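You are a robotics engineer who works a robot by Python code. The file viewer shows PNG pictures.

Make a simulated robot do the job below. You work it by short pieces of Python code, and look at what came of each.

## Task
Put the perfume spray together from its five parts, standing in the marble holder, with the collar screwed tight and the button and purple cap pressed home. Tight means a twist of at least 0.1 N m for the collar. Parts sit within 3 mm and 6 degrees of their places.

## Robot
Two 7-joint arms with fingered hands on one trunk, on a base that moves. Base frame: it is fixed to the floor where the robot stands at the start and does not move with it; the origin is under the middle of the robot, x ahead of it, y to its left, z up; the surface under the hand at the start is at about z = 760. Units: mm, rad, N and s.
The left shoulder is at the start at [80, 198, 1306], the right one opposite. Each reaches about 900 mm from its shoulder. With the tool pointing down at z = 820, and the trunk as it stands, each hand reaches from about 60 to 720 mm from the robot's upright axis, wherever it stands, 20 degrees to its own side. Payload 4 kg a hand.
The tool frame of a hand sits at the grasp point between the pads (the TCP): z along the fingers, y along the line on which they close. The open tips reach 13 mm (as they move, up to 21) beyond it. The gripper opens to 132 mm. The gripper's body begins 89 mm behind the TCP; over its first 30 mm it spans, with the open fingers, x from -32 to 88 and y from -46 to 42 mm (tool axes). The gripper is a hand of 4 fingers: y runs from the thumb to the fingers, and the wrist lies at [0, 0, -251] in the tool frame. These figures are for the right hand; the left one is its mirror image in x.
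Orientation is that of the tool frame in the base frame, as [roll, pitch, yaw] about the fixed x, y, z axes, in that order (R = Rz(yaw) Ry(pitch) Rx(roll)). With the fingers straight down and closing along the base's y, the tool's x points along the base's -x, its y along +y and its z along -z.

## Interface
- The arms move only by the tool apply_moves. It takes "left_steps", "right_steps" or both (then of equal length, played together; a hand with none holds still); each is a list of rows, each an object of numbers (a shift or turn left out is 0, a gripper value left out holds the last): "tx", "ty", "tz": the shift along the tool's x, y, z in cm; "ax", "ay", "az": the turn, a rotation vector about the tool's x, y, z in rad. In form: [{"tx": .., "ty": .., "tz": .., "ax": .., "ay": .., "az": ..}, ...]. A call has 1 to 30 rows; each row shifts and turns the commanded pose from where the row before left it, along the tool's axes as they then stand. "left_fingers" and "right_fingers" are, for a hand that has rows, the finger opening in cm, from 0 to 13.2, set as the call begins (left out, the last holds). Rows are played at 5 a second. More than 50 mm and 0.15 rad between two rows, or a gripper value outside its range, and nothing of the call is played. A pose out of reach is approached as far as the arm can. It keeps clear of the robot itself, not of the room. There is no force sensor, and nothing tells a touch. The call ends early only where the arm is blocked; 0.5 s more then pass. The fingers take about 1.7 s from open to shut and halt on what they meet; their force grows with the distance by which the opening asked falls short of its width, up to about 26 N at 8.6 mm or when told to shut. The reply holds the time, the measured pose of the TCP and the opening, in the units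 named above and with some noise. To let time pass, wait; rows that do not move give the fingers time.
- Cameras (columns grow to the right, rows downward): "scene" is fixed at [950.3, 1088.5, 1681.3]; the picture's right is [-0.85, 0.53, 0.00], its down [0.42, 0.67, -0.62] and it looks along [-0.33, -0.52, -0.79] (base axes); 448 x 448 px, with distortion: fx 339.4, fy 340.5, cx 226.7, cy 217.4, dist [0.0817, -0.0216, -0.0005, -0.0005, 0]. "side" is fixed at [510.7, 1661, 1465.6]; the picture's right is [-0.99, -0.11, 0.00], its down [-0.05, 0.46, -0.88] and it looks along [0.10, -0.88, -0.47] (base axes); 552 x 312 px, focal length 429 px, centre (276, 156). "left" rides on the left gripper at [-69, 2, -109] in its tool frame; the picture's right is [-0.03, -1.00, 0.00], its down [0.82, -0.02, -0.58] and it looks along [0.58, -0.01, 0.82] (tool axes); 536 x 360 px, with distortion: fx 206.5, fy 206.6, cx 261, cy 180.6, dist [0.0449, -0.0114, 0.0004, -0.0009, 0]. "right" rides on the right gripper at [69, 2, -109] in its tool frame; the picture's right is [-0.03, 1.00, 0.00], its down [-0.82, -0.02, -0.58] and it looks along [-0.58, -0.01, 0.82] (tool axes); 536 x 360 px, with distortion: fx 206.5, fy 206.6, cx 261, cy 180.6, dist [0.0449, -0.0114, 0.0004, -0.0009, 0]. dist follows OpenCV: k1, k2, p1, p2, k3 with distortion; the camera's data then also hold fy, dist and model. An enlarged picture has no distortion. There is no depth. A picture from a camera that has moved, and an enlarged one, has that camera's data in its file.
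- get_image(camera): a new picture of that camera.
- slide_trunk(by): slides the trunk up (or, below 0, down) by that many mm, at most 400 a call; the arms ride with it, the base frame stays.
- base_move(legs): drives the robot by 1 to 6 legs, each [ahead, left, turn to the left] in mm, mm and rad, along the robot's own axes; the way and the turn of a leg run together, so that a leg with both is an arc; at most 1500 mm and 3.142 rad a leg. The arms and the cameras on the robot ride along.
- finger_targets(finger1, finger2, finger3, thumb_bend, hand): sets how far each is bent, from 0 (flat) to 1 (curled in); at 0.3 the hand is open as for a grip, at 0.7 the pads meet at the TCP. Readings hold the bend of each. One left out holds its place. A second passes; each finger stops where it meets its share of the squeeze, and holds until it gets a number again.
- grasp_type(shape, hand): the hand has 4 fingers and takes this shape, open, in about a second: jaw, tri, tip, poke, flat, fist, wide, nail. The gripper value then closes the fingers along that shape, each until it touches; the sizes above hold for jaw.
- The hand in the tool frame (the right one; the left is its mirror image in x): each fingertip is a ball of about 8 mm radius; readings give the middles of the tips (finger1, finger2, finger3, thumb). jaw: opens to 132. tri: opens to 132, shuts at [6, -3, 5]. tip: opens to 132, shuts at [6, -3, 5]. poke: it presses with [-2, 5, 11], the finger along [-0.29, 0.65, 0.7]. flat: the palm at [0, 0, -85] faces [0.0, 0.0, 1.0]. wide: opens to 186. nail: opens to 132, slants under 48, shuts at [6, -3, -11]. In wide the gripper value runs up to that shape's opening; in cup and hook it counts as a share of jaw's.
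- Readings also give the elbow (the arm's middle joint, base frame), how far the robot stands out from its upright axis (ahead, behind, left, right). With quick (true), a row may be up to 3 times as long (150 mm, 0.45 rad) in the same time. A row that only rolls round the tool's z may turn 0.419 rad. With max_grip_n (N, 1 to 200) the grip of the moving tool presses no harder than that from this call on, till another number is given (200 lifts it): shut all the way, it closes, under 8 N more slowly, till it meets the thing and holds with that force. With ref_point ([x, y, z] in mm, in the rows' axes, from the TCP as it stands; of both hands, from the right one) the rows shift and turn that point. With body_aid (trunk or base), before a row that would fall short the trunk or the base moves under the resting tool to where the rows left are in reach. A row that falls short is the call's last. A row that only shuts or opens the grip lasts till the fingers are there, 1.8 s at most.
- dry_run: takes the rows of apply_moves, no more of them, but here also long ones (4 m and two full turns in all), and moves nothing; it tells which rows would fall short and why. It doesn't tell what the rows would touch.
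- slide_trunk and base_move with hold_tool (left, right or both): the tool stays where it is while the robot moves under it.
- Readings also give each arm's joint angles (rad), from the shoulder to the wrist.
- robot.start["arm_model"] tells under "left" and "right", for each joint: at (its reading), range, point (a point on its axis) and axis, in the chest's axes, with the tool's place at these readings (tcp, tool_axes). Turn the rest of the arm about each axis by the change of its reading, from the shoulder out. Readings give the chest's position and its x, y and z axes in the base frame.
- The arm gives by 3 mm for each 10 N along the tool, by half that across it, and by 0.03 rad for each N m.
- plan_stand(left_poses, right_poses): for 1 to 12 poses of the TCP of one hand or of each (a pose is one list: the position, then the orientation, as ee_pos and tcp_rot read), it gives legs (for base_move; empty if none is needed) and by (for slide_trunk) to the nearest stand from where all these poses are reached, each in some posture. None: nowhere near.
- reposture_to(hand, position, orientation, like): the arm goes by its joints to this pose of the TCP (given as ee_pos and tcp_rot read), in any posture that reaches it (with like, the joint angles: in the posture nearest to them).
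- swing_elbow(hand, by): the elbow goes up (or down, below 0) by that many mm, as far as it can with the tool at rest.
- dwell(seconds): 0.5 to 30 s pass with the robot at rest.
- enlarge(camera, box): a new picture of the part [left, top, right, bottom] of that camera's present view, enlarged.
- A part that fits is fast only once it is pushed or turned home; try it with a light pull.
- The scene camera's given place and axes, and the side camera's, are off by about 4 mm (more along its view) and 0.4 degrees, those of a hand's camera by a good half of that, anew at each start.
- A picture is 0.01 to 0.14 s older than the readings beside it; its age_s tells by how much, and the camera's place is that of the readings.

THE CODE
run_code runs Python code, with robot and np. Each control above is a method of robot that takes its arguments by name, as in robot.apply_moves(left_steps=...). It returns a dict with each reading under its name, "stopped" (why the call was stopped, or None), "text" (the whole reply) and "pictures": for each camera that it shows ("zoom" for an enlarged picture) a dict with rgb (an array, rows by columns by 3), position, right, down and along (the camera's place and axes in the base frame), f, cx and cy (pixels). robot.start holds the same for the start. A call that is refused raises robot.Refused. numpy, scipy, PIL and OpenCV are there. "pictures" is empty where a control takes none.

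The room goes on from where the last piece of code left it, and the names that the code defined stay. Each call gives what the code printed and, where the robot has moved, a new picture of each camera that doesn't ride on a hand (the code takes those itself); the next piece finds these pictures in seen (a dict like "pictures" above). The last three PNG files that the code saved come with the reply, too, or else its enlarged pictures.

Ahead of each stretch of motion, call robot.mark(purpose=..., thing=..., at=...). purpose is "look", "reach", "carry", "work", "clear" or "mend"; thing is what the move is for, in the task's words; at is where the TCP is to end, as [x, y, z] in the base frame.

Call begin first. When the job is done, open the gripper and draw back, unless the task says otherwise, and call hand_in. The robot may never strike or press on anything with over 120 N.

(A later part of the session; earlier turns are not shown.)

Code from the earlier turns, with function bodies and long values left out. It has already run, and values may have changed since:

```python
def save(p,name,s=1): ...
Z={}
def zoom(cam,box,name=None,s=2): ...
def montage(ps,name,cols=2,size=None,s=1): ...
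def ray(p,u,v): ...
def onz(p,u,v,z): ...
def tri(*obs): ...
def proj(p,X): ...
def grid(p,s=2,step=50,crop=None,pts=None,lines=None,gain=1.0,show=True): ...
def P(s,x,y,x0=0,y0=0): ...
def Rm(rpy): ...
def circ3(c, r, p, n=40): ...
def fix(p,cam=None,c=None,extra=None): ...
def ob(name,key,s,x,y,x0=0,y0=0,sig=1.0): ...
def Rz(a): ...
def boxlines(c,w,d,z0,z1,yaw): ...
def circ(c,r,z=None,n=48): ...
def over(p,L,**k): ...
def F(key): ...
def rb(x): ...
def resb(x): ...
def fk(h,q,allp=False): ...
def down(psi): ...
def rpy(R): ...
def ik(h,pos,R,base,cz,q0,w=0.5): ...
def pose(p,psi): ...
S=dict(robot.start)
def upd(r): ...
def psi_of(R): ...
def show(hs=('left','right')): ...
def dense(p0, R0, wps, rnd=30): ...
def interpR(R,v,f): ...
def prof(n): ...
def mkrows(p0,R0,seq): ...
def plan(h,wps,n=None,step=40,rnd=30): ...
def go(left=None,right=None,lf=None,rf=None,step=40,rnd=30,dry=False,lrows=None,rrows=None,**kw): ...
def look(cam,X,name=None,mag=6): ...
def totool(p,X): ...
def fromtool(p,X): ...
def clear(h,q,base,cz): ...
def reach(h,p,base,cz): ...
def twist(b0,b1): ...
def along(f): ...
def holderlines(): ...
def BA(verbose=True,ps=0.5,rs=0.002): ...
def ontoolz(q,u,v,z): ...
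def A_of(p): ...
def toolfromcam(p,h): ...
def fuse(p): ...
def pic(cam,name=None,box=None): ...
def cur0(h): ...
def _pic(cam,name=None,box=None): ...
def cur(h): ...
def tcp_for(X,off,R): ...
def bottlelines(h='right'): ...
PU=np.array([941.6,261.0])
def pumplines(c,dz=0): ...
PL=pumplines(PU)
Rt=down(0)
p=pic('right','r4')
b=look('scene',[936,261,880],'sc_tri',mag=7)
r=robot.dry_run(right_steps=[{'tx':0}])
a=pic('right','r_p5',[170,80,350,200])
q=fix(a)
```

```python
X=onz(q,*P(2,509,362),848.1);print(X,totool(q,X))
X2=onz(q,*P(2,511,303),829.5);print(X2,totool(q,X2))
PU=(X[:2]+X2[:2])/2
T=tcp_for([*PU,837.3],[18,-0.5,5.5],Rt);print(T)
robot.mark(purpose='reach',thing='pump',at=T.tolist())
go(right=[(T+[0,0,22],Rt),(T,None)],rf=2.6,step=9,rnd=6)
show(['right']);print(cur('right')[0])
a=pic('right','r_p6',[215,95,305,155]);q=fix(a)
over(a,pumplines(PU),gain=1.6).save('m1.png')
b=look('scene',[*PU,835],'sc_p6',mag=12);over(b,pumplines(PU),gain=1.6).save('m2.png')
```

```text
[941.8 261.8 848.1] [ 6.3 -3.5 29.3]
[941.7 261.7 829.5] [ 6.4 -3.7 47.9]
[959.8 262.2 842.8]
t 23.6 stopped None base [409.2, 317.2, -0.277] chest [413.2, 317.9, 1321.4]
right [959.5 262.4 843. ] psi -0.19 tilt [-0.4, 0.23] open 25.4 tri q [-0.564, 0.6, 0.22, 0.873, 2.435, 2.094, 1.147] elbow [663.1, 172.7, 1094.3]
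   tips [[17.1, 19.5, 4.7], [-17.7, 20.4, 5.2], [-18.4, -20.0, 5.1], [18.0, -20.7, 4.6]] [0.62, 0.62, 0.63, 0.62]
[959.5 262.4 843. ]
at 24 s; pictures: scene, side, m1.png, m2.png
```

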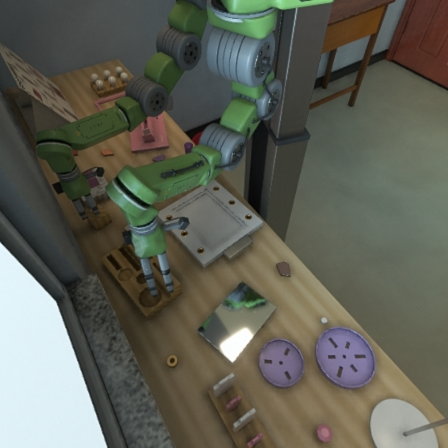

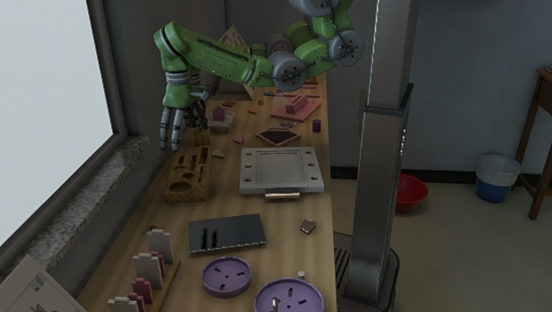

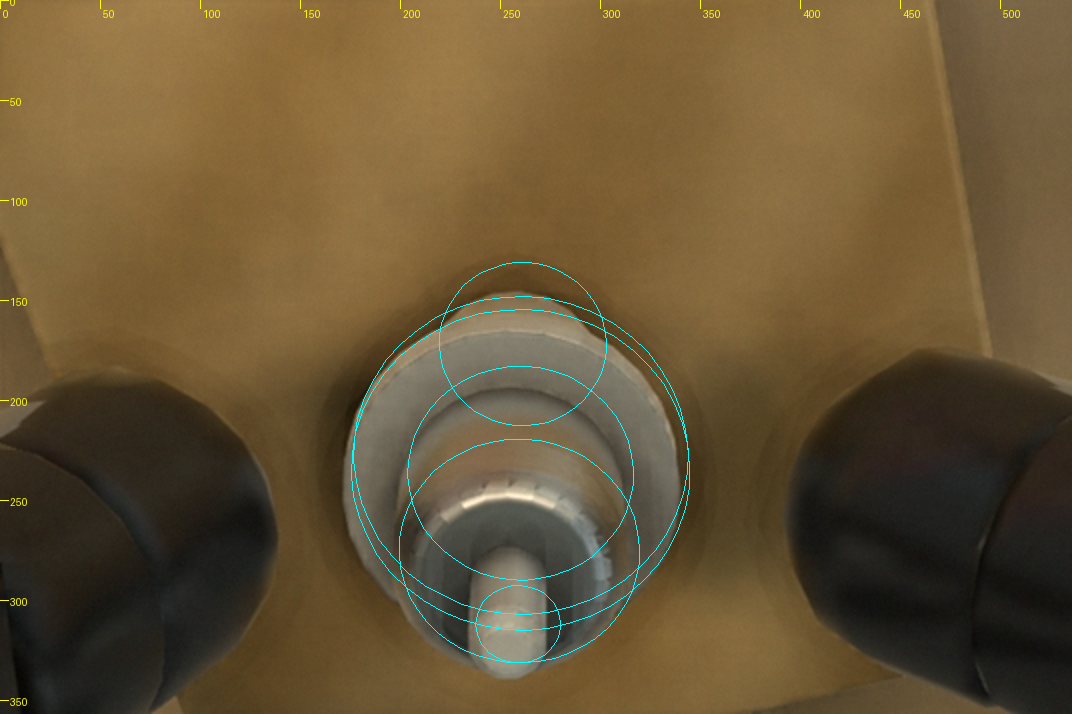

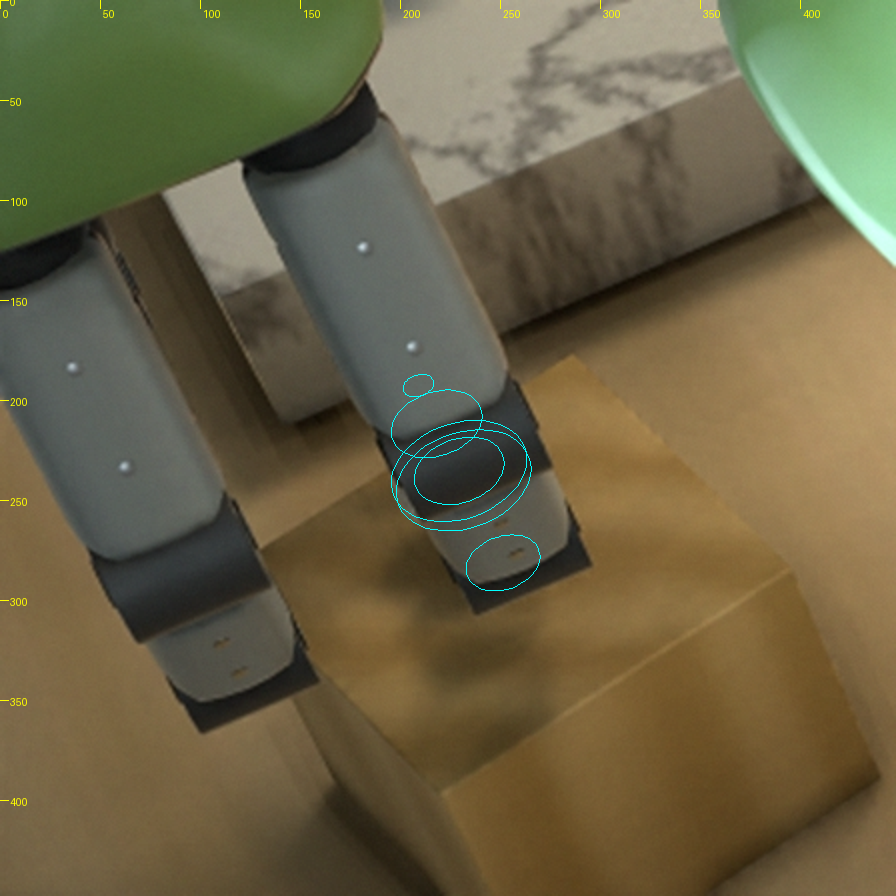

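```python
print(totool(q,onz(q,*P(2,508,640),848.1)),totool(q,onz(q,*P(2,511,490),830)))
print(proj(q,fromtool(q,[[18,-12.7,5],[18,12.7,5],[18,0,5]]))*2)
```

```text
[17.1 -1.2 -5. ] [16.9 -1.3 13.1]
[[281.9 538.4]
 [785.5 527.5]
 [533.3 532.9]]
at 24 s; pictures: none, as the robot has not moved
```

```python
upd(robot.apply_moves(right_steps=[{'tx':-0.1,'ty':-0.125,'tz':0.08}]+[{'tx':0}]*4,right_fingers=0,max_grip_n=7.5))
show(['right']);print(cur('right')[0])
a=pic('right','r_p7',[215,95,305,155]);q=fix(a)
over(a,pumplines(PU),gain=1.6).save('m1.png')
```

```text
t 25.1 stopped None base [409.2, 317.2, -0.277] chest [413.1, 317.9, 1321.4]
right [960.2 261.6 842.9] psi -0.21 tilt [-0.43, 0.22] open 4.9 tri q [-0.56, 0.604, 0.216, 0.869, 2.438, 2.087, 1.147] elbow [663.3, 172.3, 1097.2]
   tips [[17.7, 11.7, 5.2], [-18.0, 5.8, 4.9], [-18.1, -5.9, 4.2], [18.5, -12.1, 5.5]] [0.68, 0.71, 0.71, 0.67]
[960.2 261.6 842.9]
at 25 s; pictures: scene, side, m1.png
```

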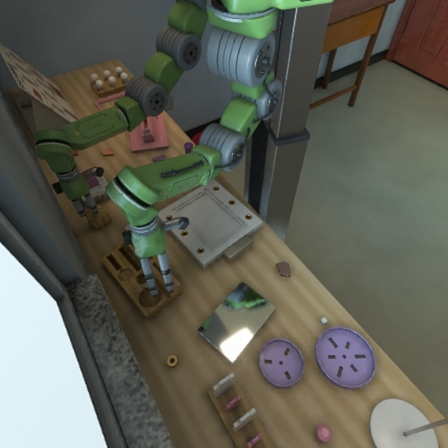

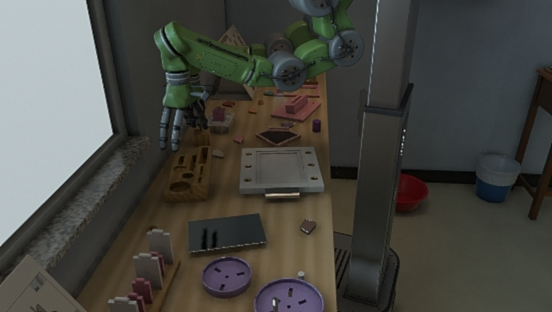

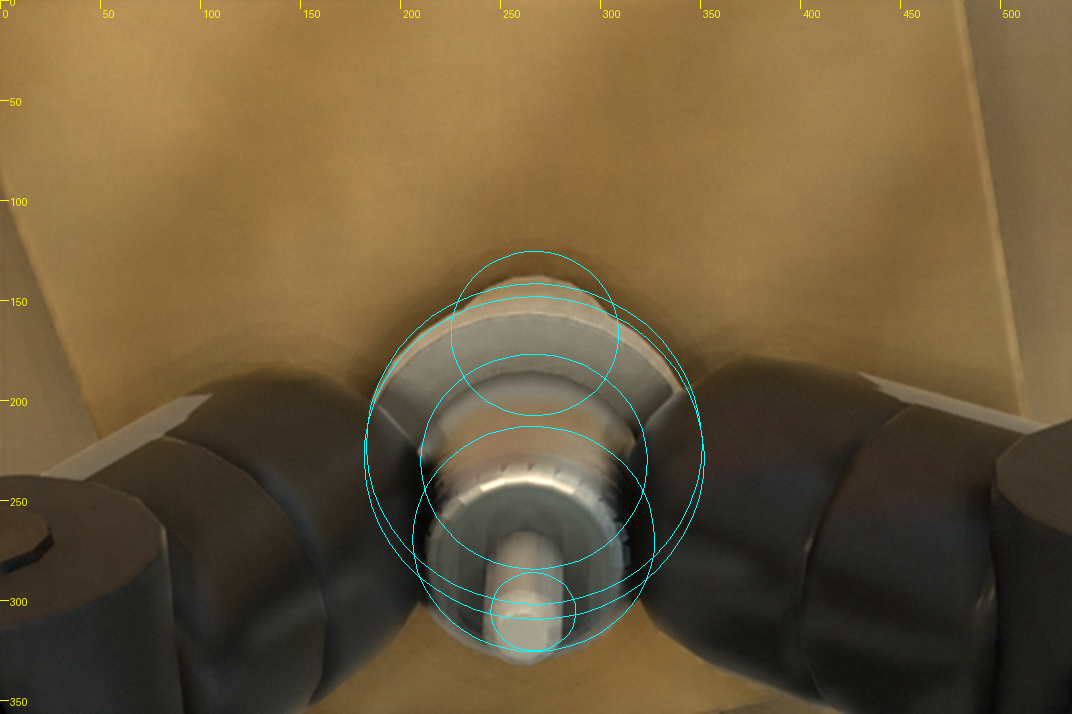

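```python
p0,R0_=cur('right')
NK=np.array([911.3,102.9])
T=np.array([NK[0]+17.7,NK[1],936])
robot.mark(purpose='carry',thing='pump',at=[T[0],T[1],860])
seq=[(p0+[0,0,d],R0_) for d in (4,12,24,40,58,76)]
sm,Lp=dense(p0+[0,0,76],R0_,[(p0+[0,-8,92],None),(T,down(0))],rnd=12)
seq+=[sm(f*Lp) for f in (0.12,0.28,0.46,0.64,0.8,0.92,0.98,1)]
upd(robot.apply_moves(right_steps=mkrows(p0,R0_,seq)))
show(['right']);print(cur('right')[0])
a=pic('right','r_p8',[215,85,305,145]);q=fix(a)
over(a,[circ([*NK,845],8.5),circ([*NK,845],6.5)],gain=1.6).save('m1.png')
b=look('scene',[*NK,885],'sc_p8',mag=10);c=look('side',[*NK,885],'sd_p8',mag=6)
montage([over(b,[circ([*NK,845],8.5),np.array([[*NK,845],[*NK,930]])],gain=1.6,s=1.8),over(c,[circ([*NK,845],8.5),np.array([[*NK,845],[*NK,930]])],gain=2,s=2.5,crop=(130,0,430,312))],'m2.png')
```

```text
t 28.4 stopped None base [409.2, 317.2, -0.277] chest [412.8, 318.4, 1321.6]
right [929.2 101.5 935.6] psi 0.22 tilt [0.2, 0.2] open 4.8 tri q [-0.269, 0.248, 0.742, 1.0, 2.059, 2.627, 0.471] elbow [633.9, 104.3, 1099.1]
   tips [[17.9, 9.9, 4.6], [-18.0, 5.8, 4.9], [-18.1, -5.9, 4.2], [18.5, -12.1, 5.5]] [0.69, 0.71, 0.71, 0.67]
[929.2 101.5 935.6]
at 28 s; pictures: scene, side, m1.png, m2.png
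```

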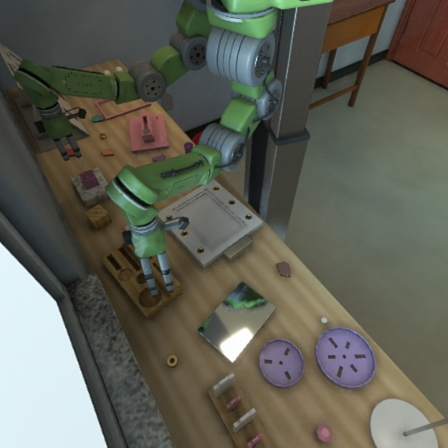

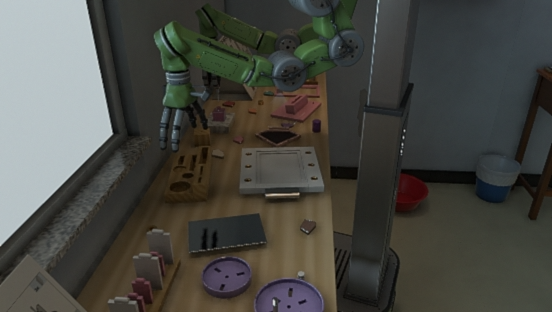

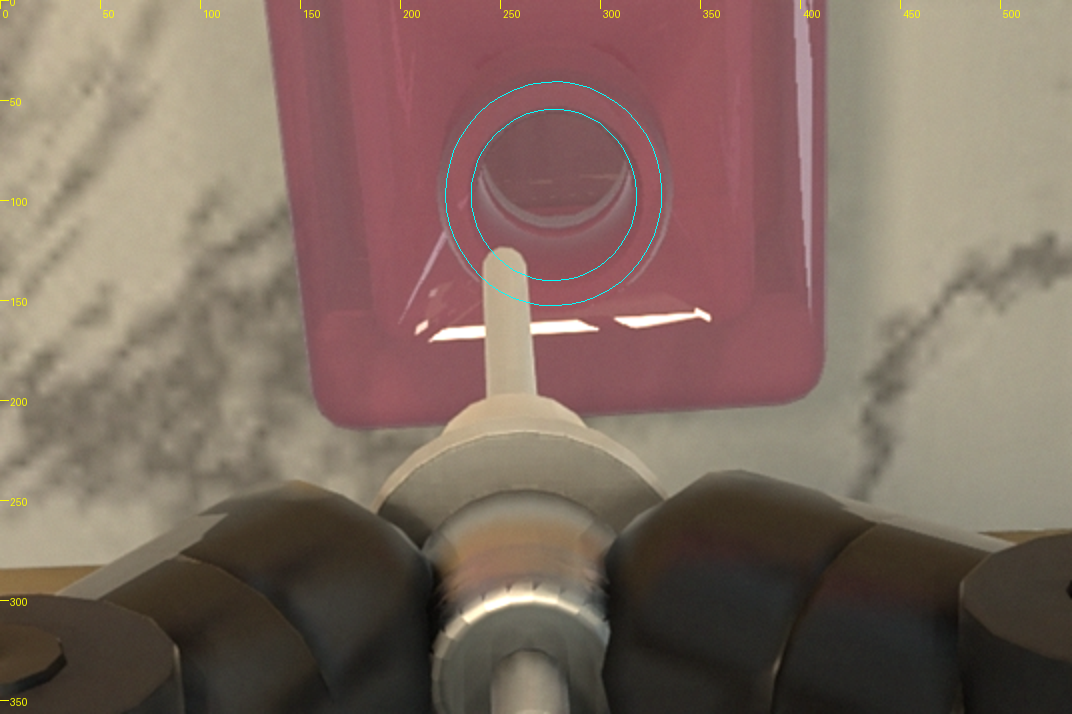

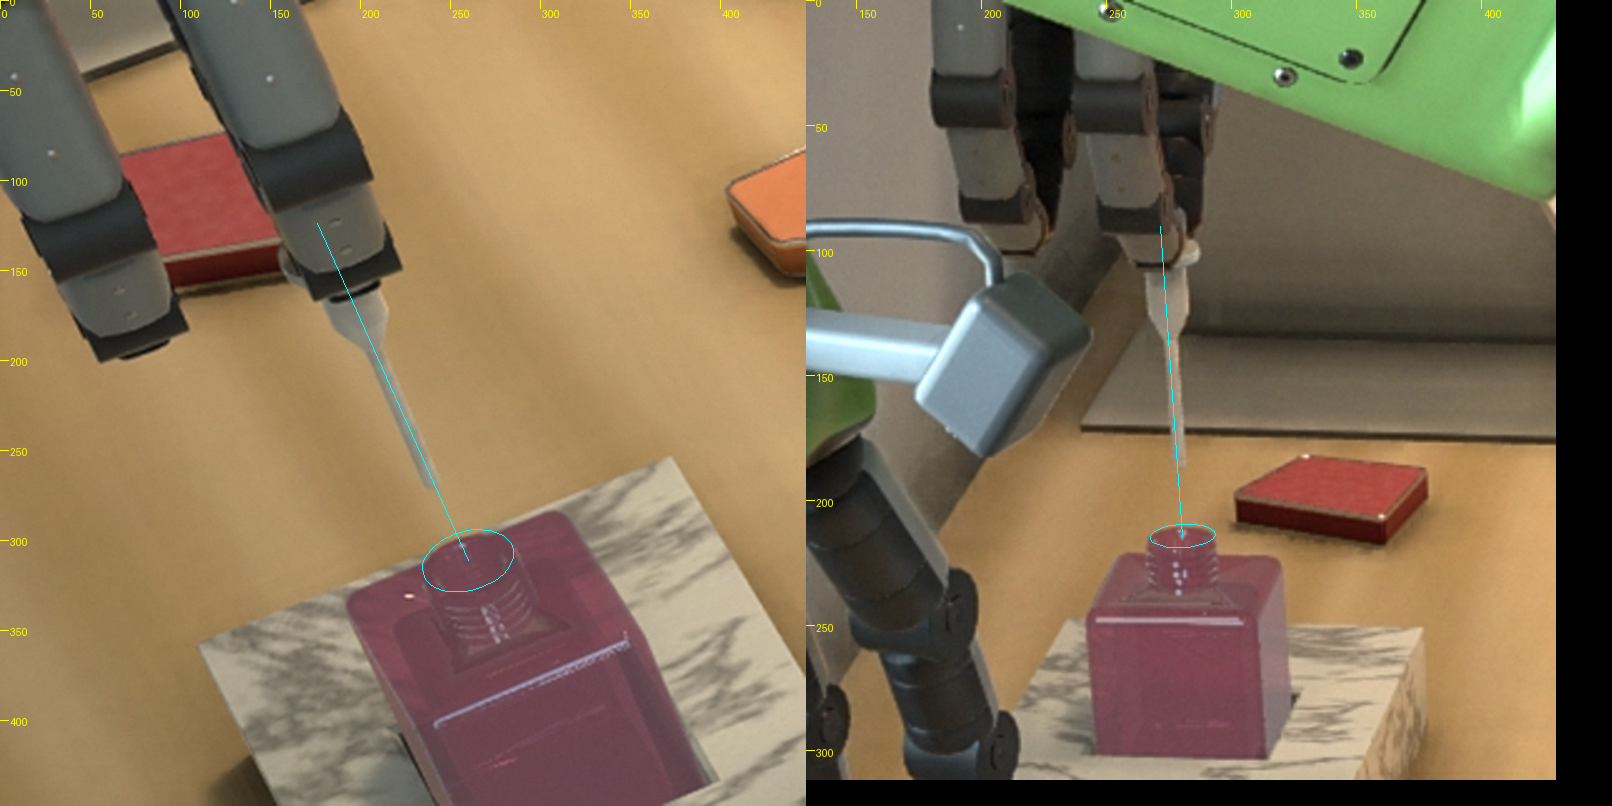

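```python
tip=tri((F('r_p8'),*P(2,504,268)),(F('sc_p8'),*P(1.8,431,483)),(F('sd_p8'),*P(2.5,1181-806,462,130,0)));print(tip,totool(q,tip[0]))
nk=tri((F('r_p8'),*P(2,555,205)),(F('sc_p8'),*P(1.8,467,561)),(F('sd_p8'),*P(2.5,1182-806,536,130,0)));print(nk)
print('head base',ontoolz(q,*P(2,519,598),12.9))
print('cone end',tri((F('sc_p8'),*P(1.8,372,346)),(F('sd_p8'),*P(2.5,1172-806,336,130,0))))
a=pic('right','r_p9',[235,85,285,119]);qq=fix(a)
over(a,[circ([*NK,845],8.5),circ([*NK,845],6.5)],gain=2).save('m1.png')
```

```text
(array([911.4,  99.4, 863.7]), [0.22, 0.74, 0.63]) [18.  -2.3 71.8]
(array([911.6, 103. , 845.1]), [0.26, 0.12, 0.15])
head base [17.5 -0.8 12.9]
cone end (array([911. , 101.9, 899.8]), [0.4, 0.4])
at 28 s; pictures: m1.png
```

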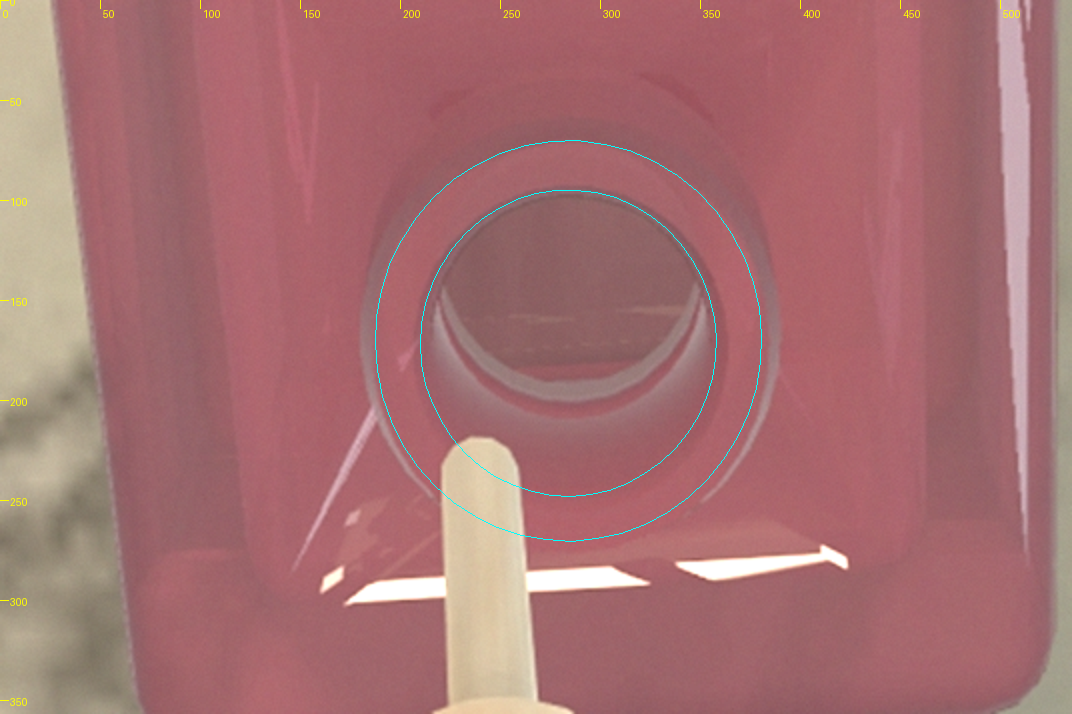

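```python
NK=np.array([911.6,103.0])
p0,R0_=cur('right')
go(right=[(p0+[0.1,2.7,-10],None),(p0+[0.1,2.7,-52],None)],step=10,rnd=3)
show(['right']);print(cur('right')[0])
a=pic('right','r_p10',[225,95,295,142]);q=fix(a)
NL=[circ([*NK,845.1],8.5),circ([*NK,845.1],6.5)]
over(a,NL,gain=1.6).save('m1.png')
b=look('scene',[*NK,860],'sc_p10',mag=14);c=look('side',[*NK,860],'sd_p10',mag=10)
montage([over(b,NL+[np.array([[*NK,800],[*NK,930]])],gain=1.6,s=1.8),over(c,NL+[np.array([[*NK,800],[*NK,930]])],gain=2,s=2.5,crop=(130,0,430,312))],'m2.png')
```

```text
t 30.1 stopped None base [409.2, 317.2, -0.277] chest [412.8, 318.3, 1321.6]
right [930.  104.2 883.3] psi 0.14 tilt [0.18, 0.15] open 4.8 tri q [-0.274, 0.279, 0.546, 1.068, 2.218, 2.423, 0.637] elbow [625.1, 104.8, 1073.2]
   tips [[17.9, 9.9, 4.6], [-18.0, 5.8, 4.9], [-18.1, -5.9, 4.2], [18.5, -12.1, 5.5]] [0.69, 0.71, 0.71, 0.67]
[930.  104.2 883.3]
at 30 s; pictures: scene, side, m1.png, m2.png
```

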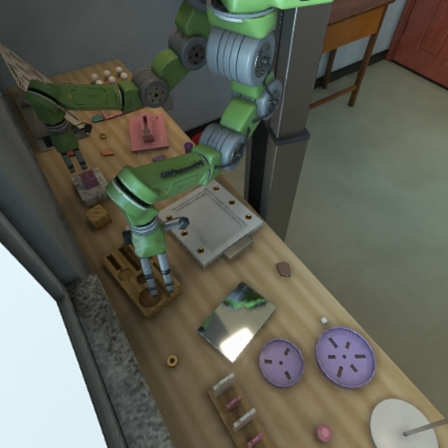

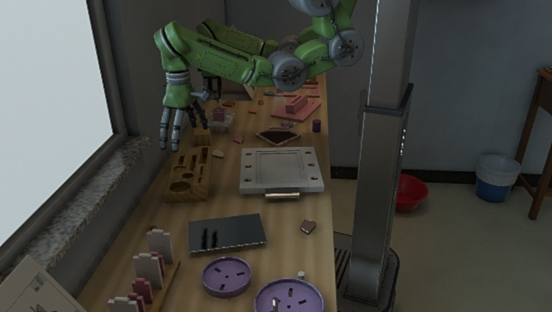

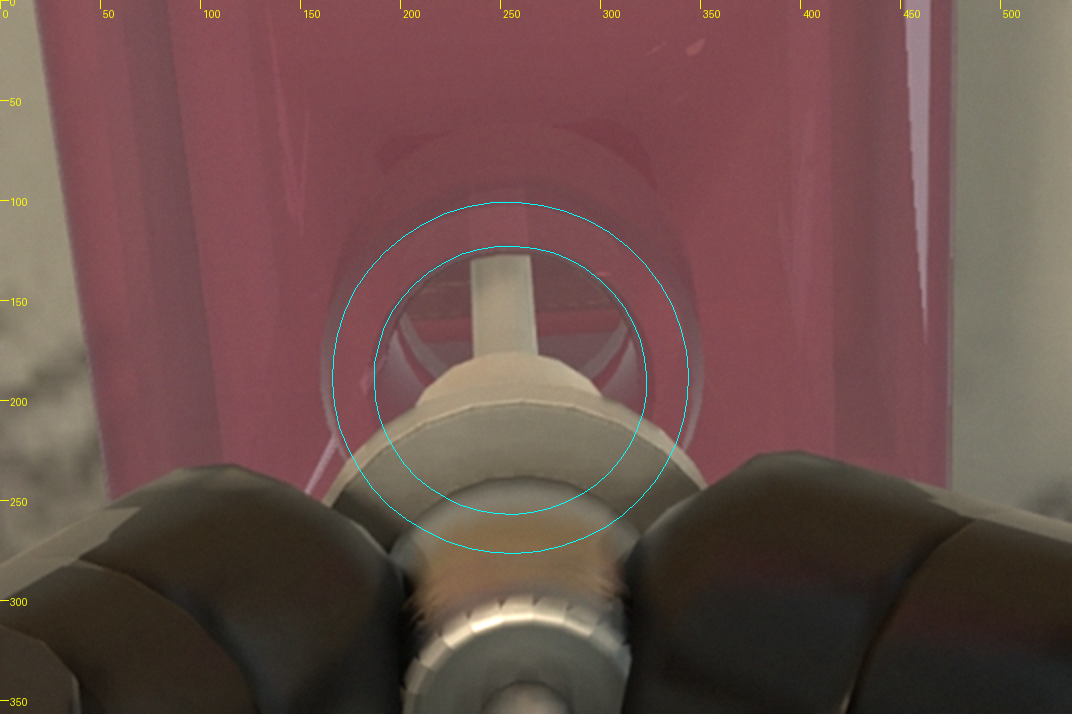

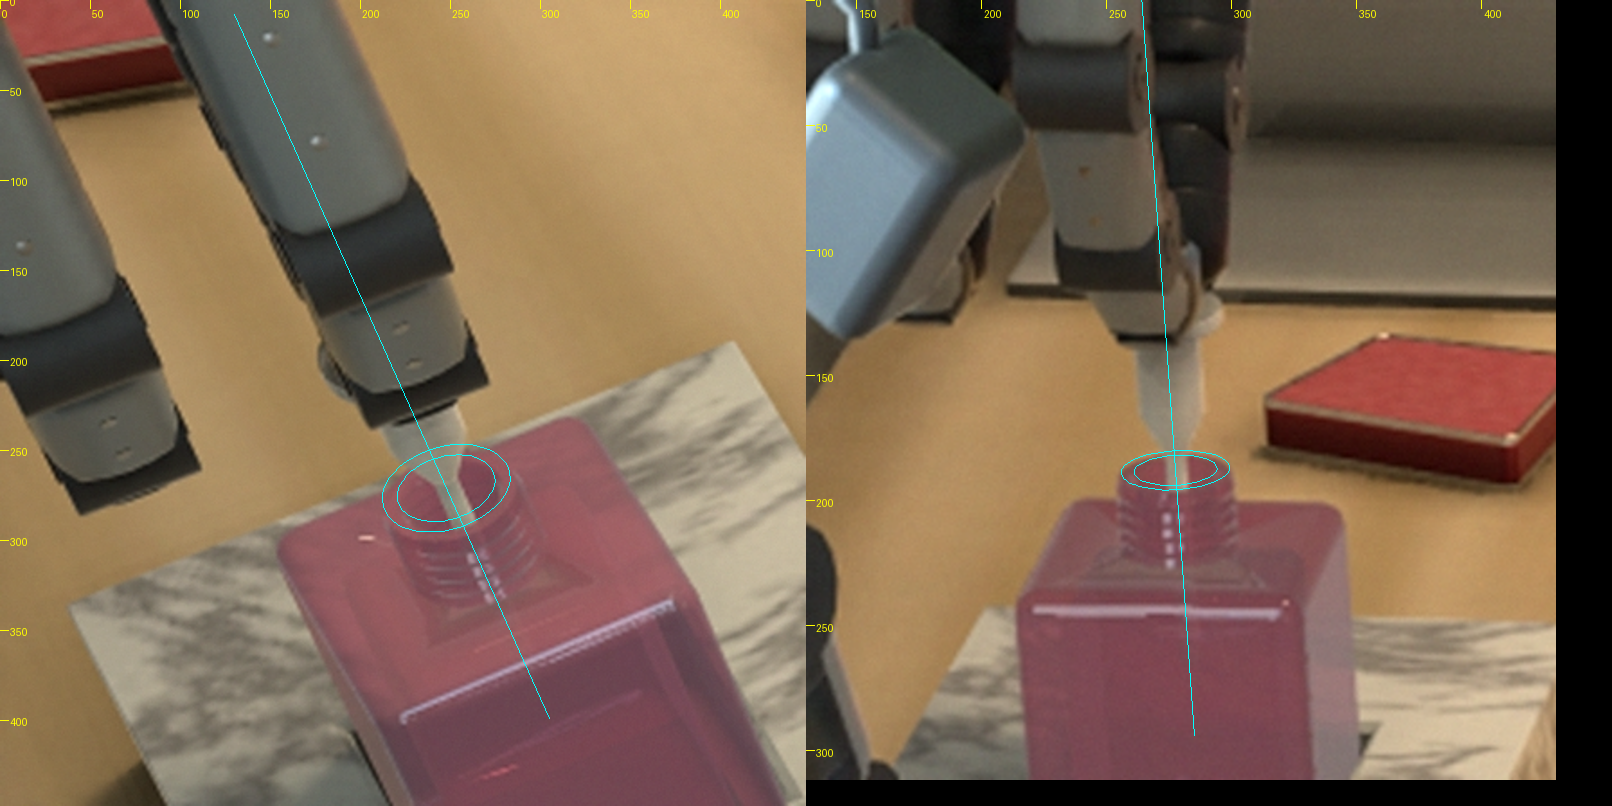

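```python
p0,R0_=cur('right')
go(right=[(p0+[-0.3,0,-23.6],None)],step=6)
show(['right']);print(cur('right')[0])
a=pic('right','r_p11',[225,95,295,142]);q=fix(a)
montage([grid(Z['r_p10'],gain=1.6,s=1.5),over(a,NL,gain=1.6,s=1.5)],'m1.png')
b=look('scene',[*NK,860],'sc_p11',mag=14);c=look('side',[*NK,860],'sd_p11',mag=10)
montage([over(b,NL,gain=1.6,s=1.8),over(c,NL,gain=2,s=2.5,crop=(130,0,430,312))],'m2.png')
```

```text
t 31.5 stopped None base [409.3, 317.2, -0.277] chest [412.9, 318.3, 1321.6]
right [929.2 104.5 859.2] psi 0.12 tilt [0.18, 0.11] open 4.8 tri q [-0.274, 0.29, 0.48, 1.075, 2.285, 2.328, 0.703] elbow [622.9, 104.4, 1065.4]
   tips [[17.9, 9.9, 4.6], [-18.0, 5.8, 4.9], [-18.1, -5.9, 4.2], [18.5, -12.1, 5.5]] [0.69, 0.71, 0.71, 0.67]
[929.2 104.5 859.2]
at 31 s; pictures: scene, side, m1.png, m2.png
```

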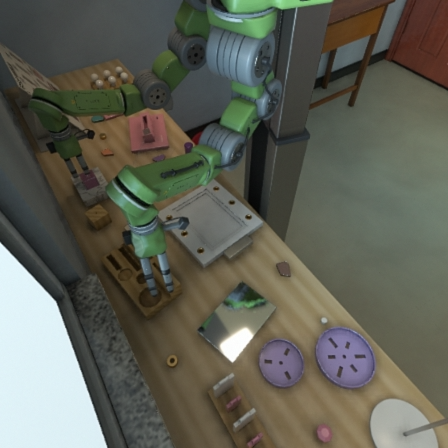

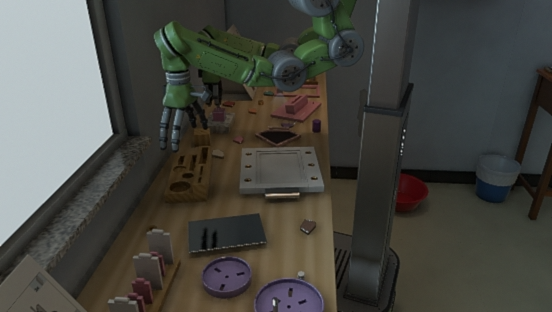

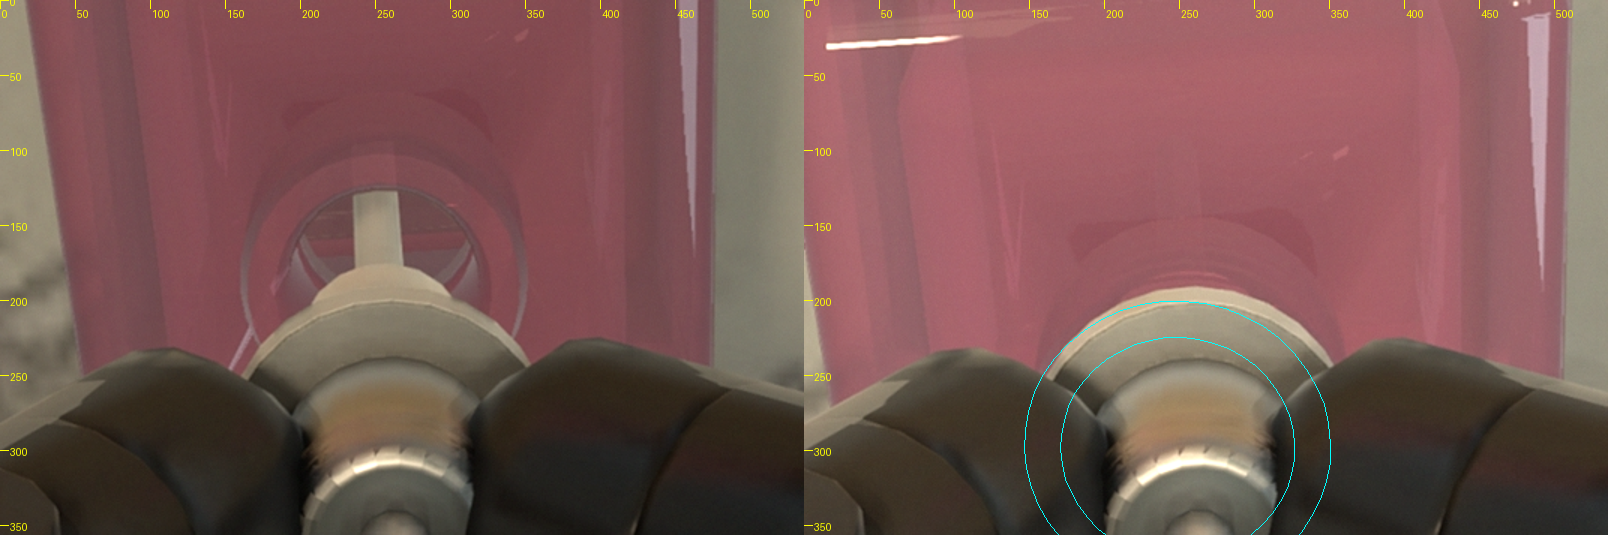

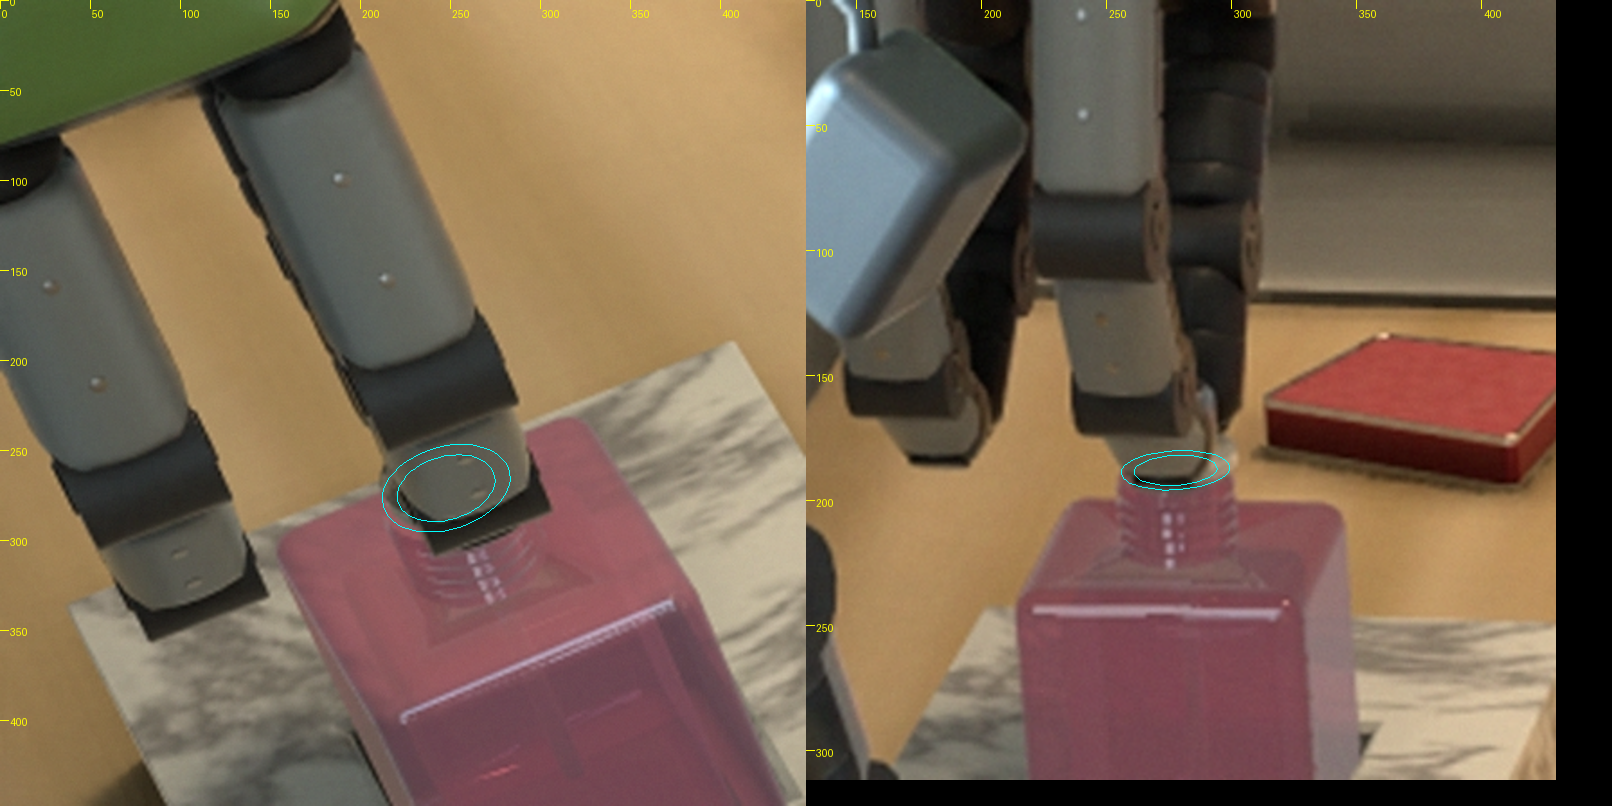

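```python
l2=F('l2')
for a in [(480,478),(700,437),(1000,380)]: print('sill top edge',onz(l2,*P(2,a[0],a[1]+20),919.7),'lower edge',onz(l2,*P(2,*a),900))
print('card corner',onz(F('r2'),*P(2,130,102),762),onz(F('r2'),*P(2,245,335),762))
CO=np.array([935.7,796.5]);PSC=np.radians(262)
over(Z['l_c2'],[circ([*CO,774],13),circ([*CO,774],6.4),circ([*CO,760.5],13)],gain=1.2).save('m1.png')
p0,_=cur('right');pl,Rl=cur('left')
RW=[(p0+[0,0,45],None),([740,-20,965],down(np.radians(36)))]
LW=[([925,790,880],(down(PSC),PSC-np.radians(164.2))),([*CO,825],None)]
go(left=LW,right=RW,dry=True)
print(ik('left',[*CO,774.5],down(PSC),S['robot x, y, heading'],1321,np.array(S['left_joint angles'])))
```

```text
sill top edge [1007.5  572.5  919.7] lower edge [1012.1  569.3  900. ]
sill top edge [1003.4  705.7  919.7] lower edge [1009.3  712.5  900. ]
sill top edge [995.9 849.3 919.7] lower edge [1003.4  867.9  900. ]
card corner [ 825.9 -199.3  762. ] [ 990.  -195.3  762. ]
17 rows: every row is in reach
left fingertips at the last pose, as now bent (base frame): [[1005.0, 768.0, 821.0], [1010.0, 804.0, 821.0], [864.0, 824.0, 821.0], [859.0, 789.0, 821.0]]
right fingertips at the last pose, as now bent (base frame): [[719.0, -23.0, 961.0], [751.0, -5.0, 961.0], [758.0, -15.0, 961.0], [732.0, -41.0, 961.0]]
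(array([0.9, 0.3, 0.5, 0.7, 2.6, 1.8, 1.8]), np.float64(0.0058826397868692515))
at 31 s; pictures: scene, side, m1.png
```

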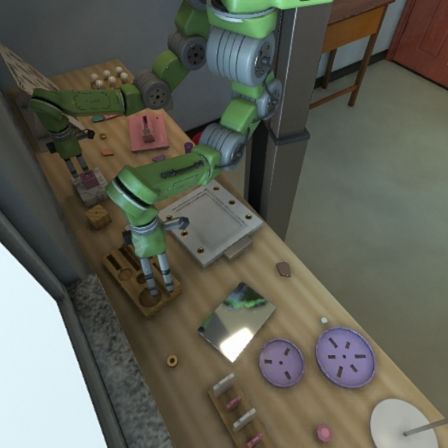

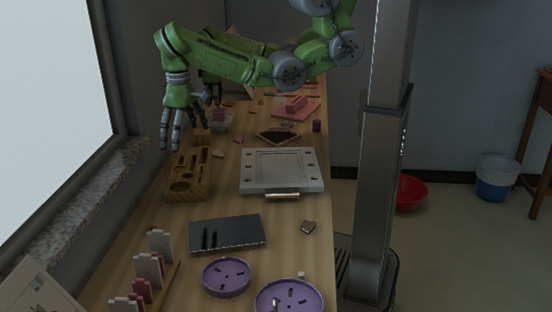

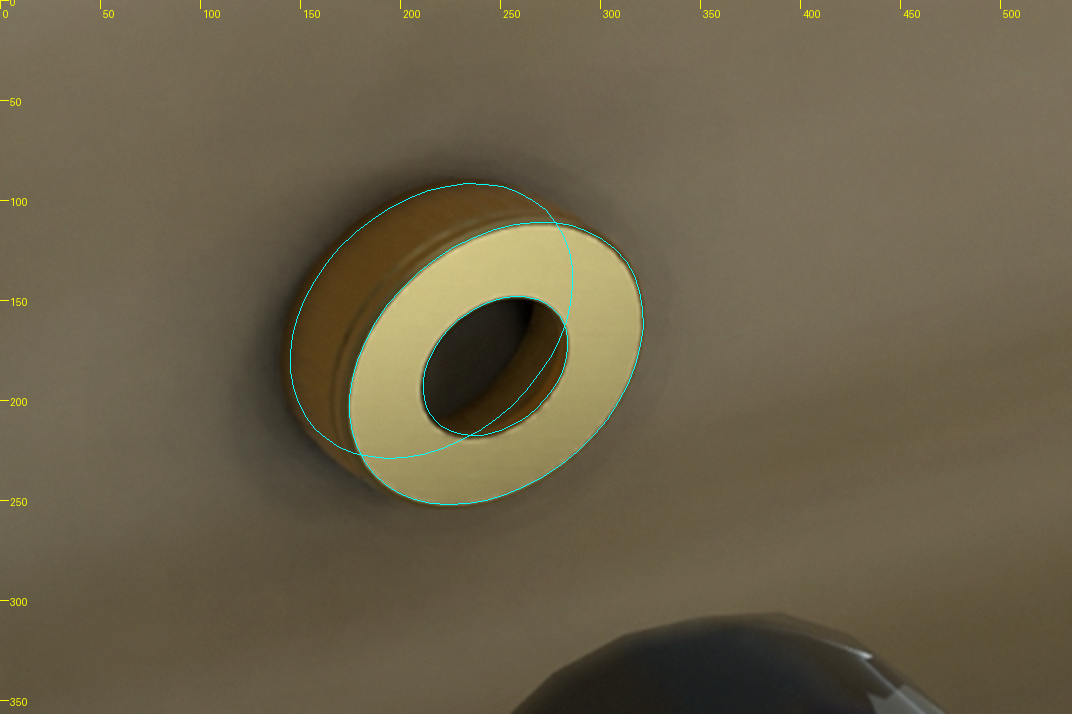

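```python
q=fix(Z['r4']);o,d=ray(q,*P(2,785,337));t,R=q['tool'];o=(o-t)@R;d=d@R;print('knuckle',o+d*(28.5-o[0])/d[0])
o,d=ray(q,*P(2,672,270));o=(o-t)@R;d=d@R;print('knuckle2',o+d*(27.5-o[0])/d[0])
LW=[([900,785,895],(down(PSC),PSC-np.radians(164.2))),([908,794,845],None),([*CO,812],None)]
robot.mark(purpose='clear',thing='pump',at=[740,-20,965])
upd(robot.apply_moves(right_steps=[{'tx':0}]*2+[{'tz':-0.8},{'tz':-1.7},{'tz':-2.0}],right_fingers=9.0,max_grip_n=200))
robot.mark(purpose='reach',thing='collar',at=[*CO,774.5])
go(left=LW,right=[([740,-20,965],down(np.radians(36)))],lf=3.2,step=36,rnd=15)
show()
a=look('left',[*CO,772],'l_c3',mag=5);over(a,[circ([*CO,774],13),circ([*CO,774],6.5),circ([*CO,760.5],13.5)],gain=1.2).save('m1.png')
b=look('right',[*NK,850],'r_n1',mag=8);c=look('scene',[*NK,850],'sc_n1',mag=14);d=look('side',[*NK,850],'sd_n1',mag=10)
PL=pumplines(NK,17.1)[:5]
montage([over(b,PL,gain=1.6,s=1.6),over(c,PL,gain=1.6,s=1.6),over(d,PL,gain=2,s=1.6)],'m2.png')
e=look('side',[960,796,880],'sd_sill2',mag=3);grid(e,gain=1.6).save('m3.png')
```

```text
knuckle [ 28.5  48.5 -46.1]
knuckle2 [ 27.5  38.5 -12.2]
t 39.0 stopped None base [409.3, 317.2, -0.277] chest [410.5, 318.7, 1326.6]
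left [936.5 795.2 812.2] psi -97.86 tilt [0.07, -0.08] open 30.7 jaw q [0.948, 0.382, 0.283, 1.037, 2.426, 2.101, 1.618] elbow [694.2, 607.8, 1059.2]
   tips [[-17.6, 23.6, 5.0], [17.2, 24.6, 5.2], [18.2, -24.0, 5.3], [-18.1, -24.1, 5.1]] [0.61, 0.61, 0.61, 0.61]
right [740.3 -19.7 966.2] psi 35.74 tilt [-0.03, -0.4] open 87.1 tri q [0.106, -0.691, 1.538, 1.192, 1.93, 2.766, -0.649] elbow [471.2, 88.5, 1114.6]
   tips [[17.1, 52.4, 5.7], [-17.7, 53.6, 5.4], [-17.9, -51.5, 5.3], [17.9, -52.6, 5.9]] [0.43, 0.43, 0.43, 0.44]
at 39 s; pictures: scene, side, m1.png, m2.png, m3.png
```

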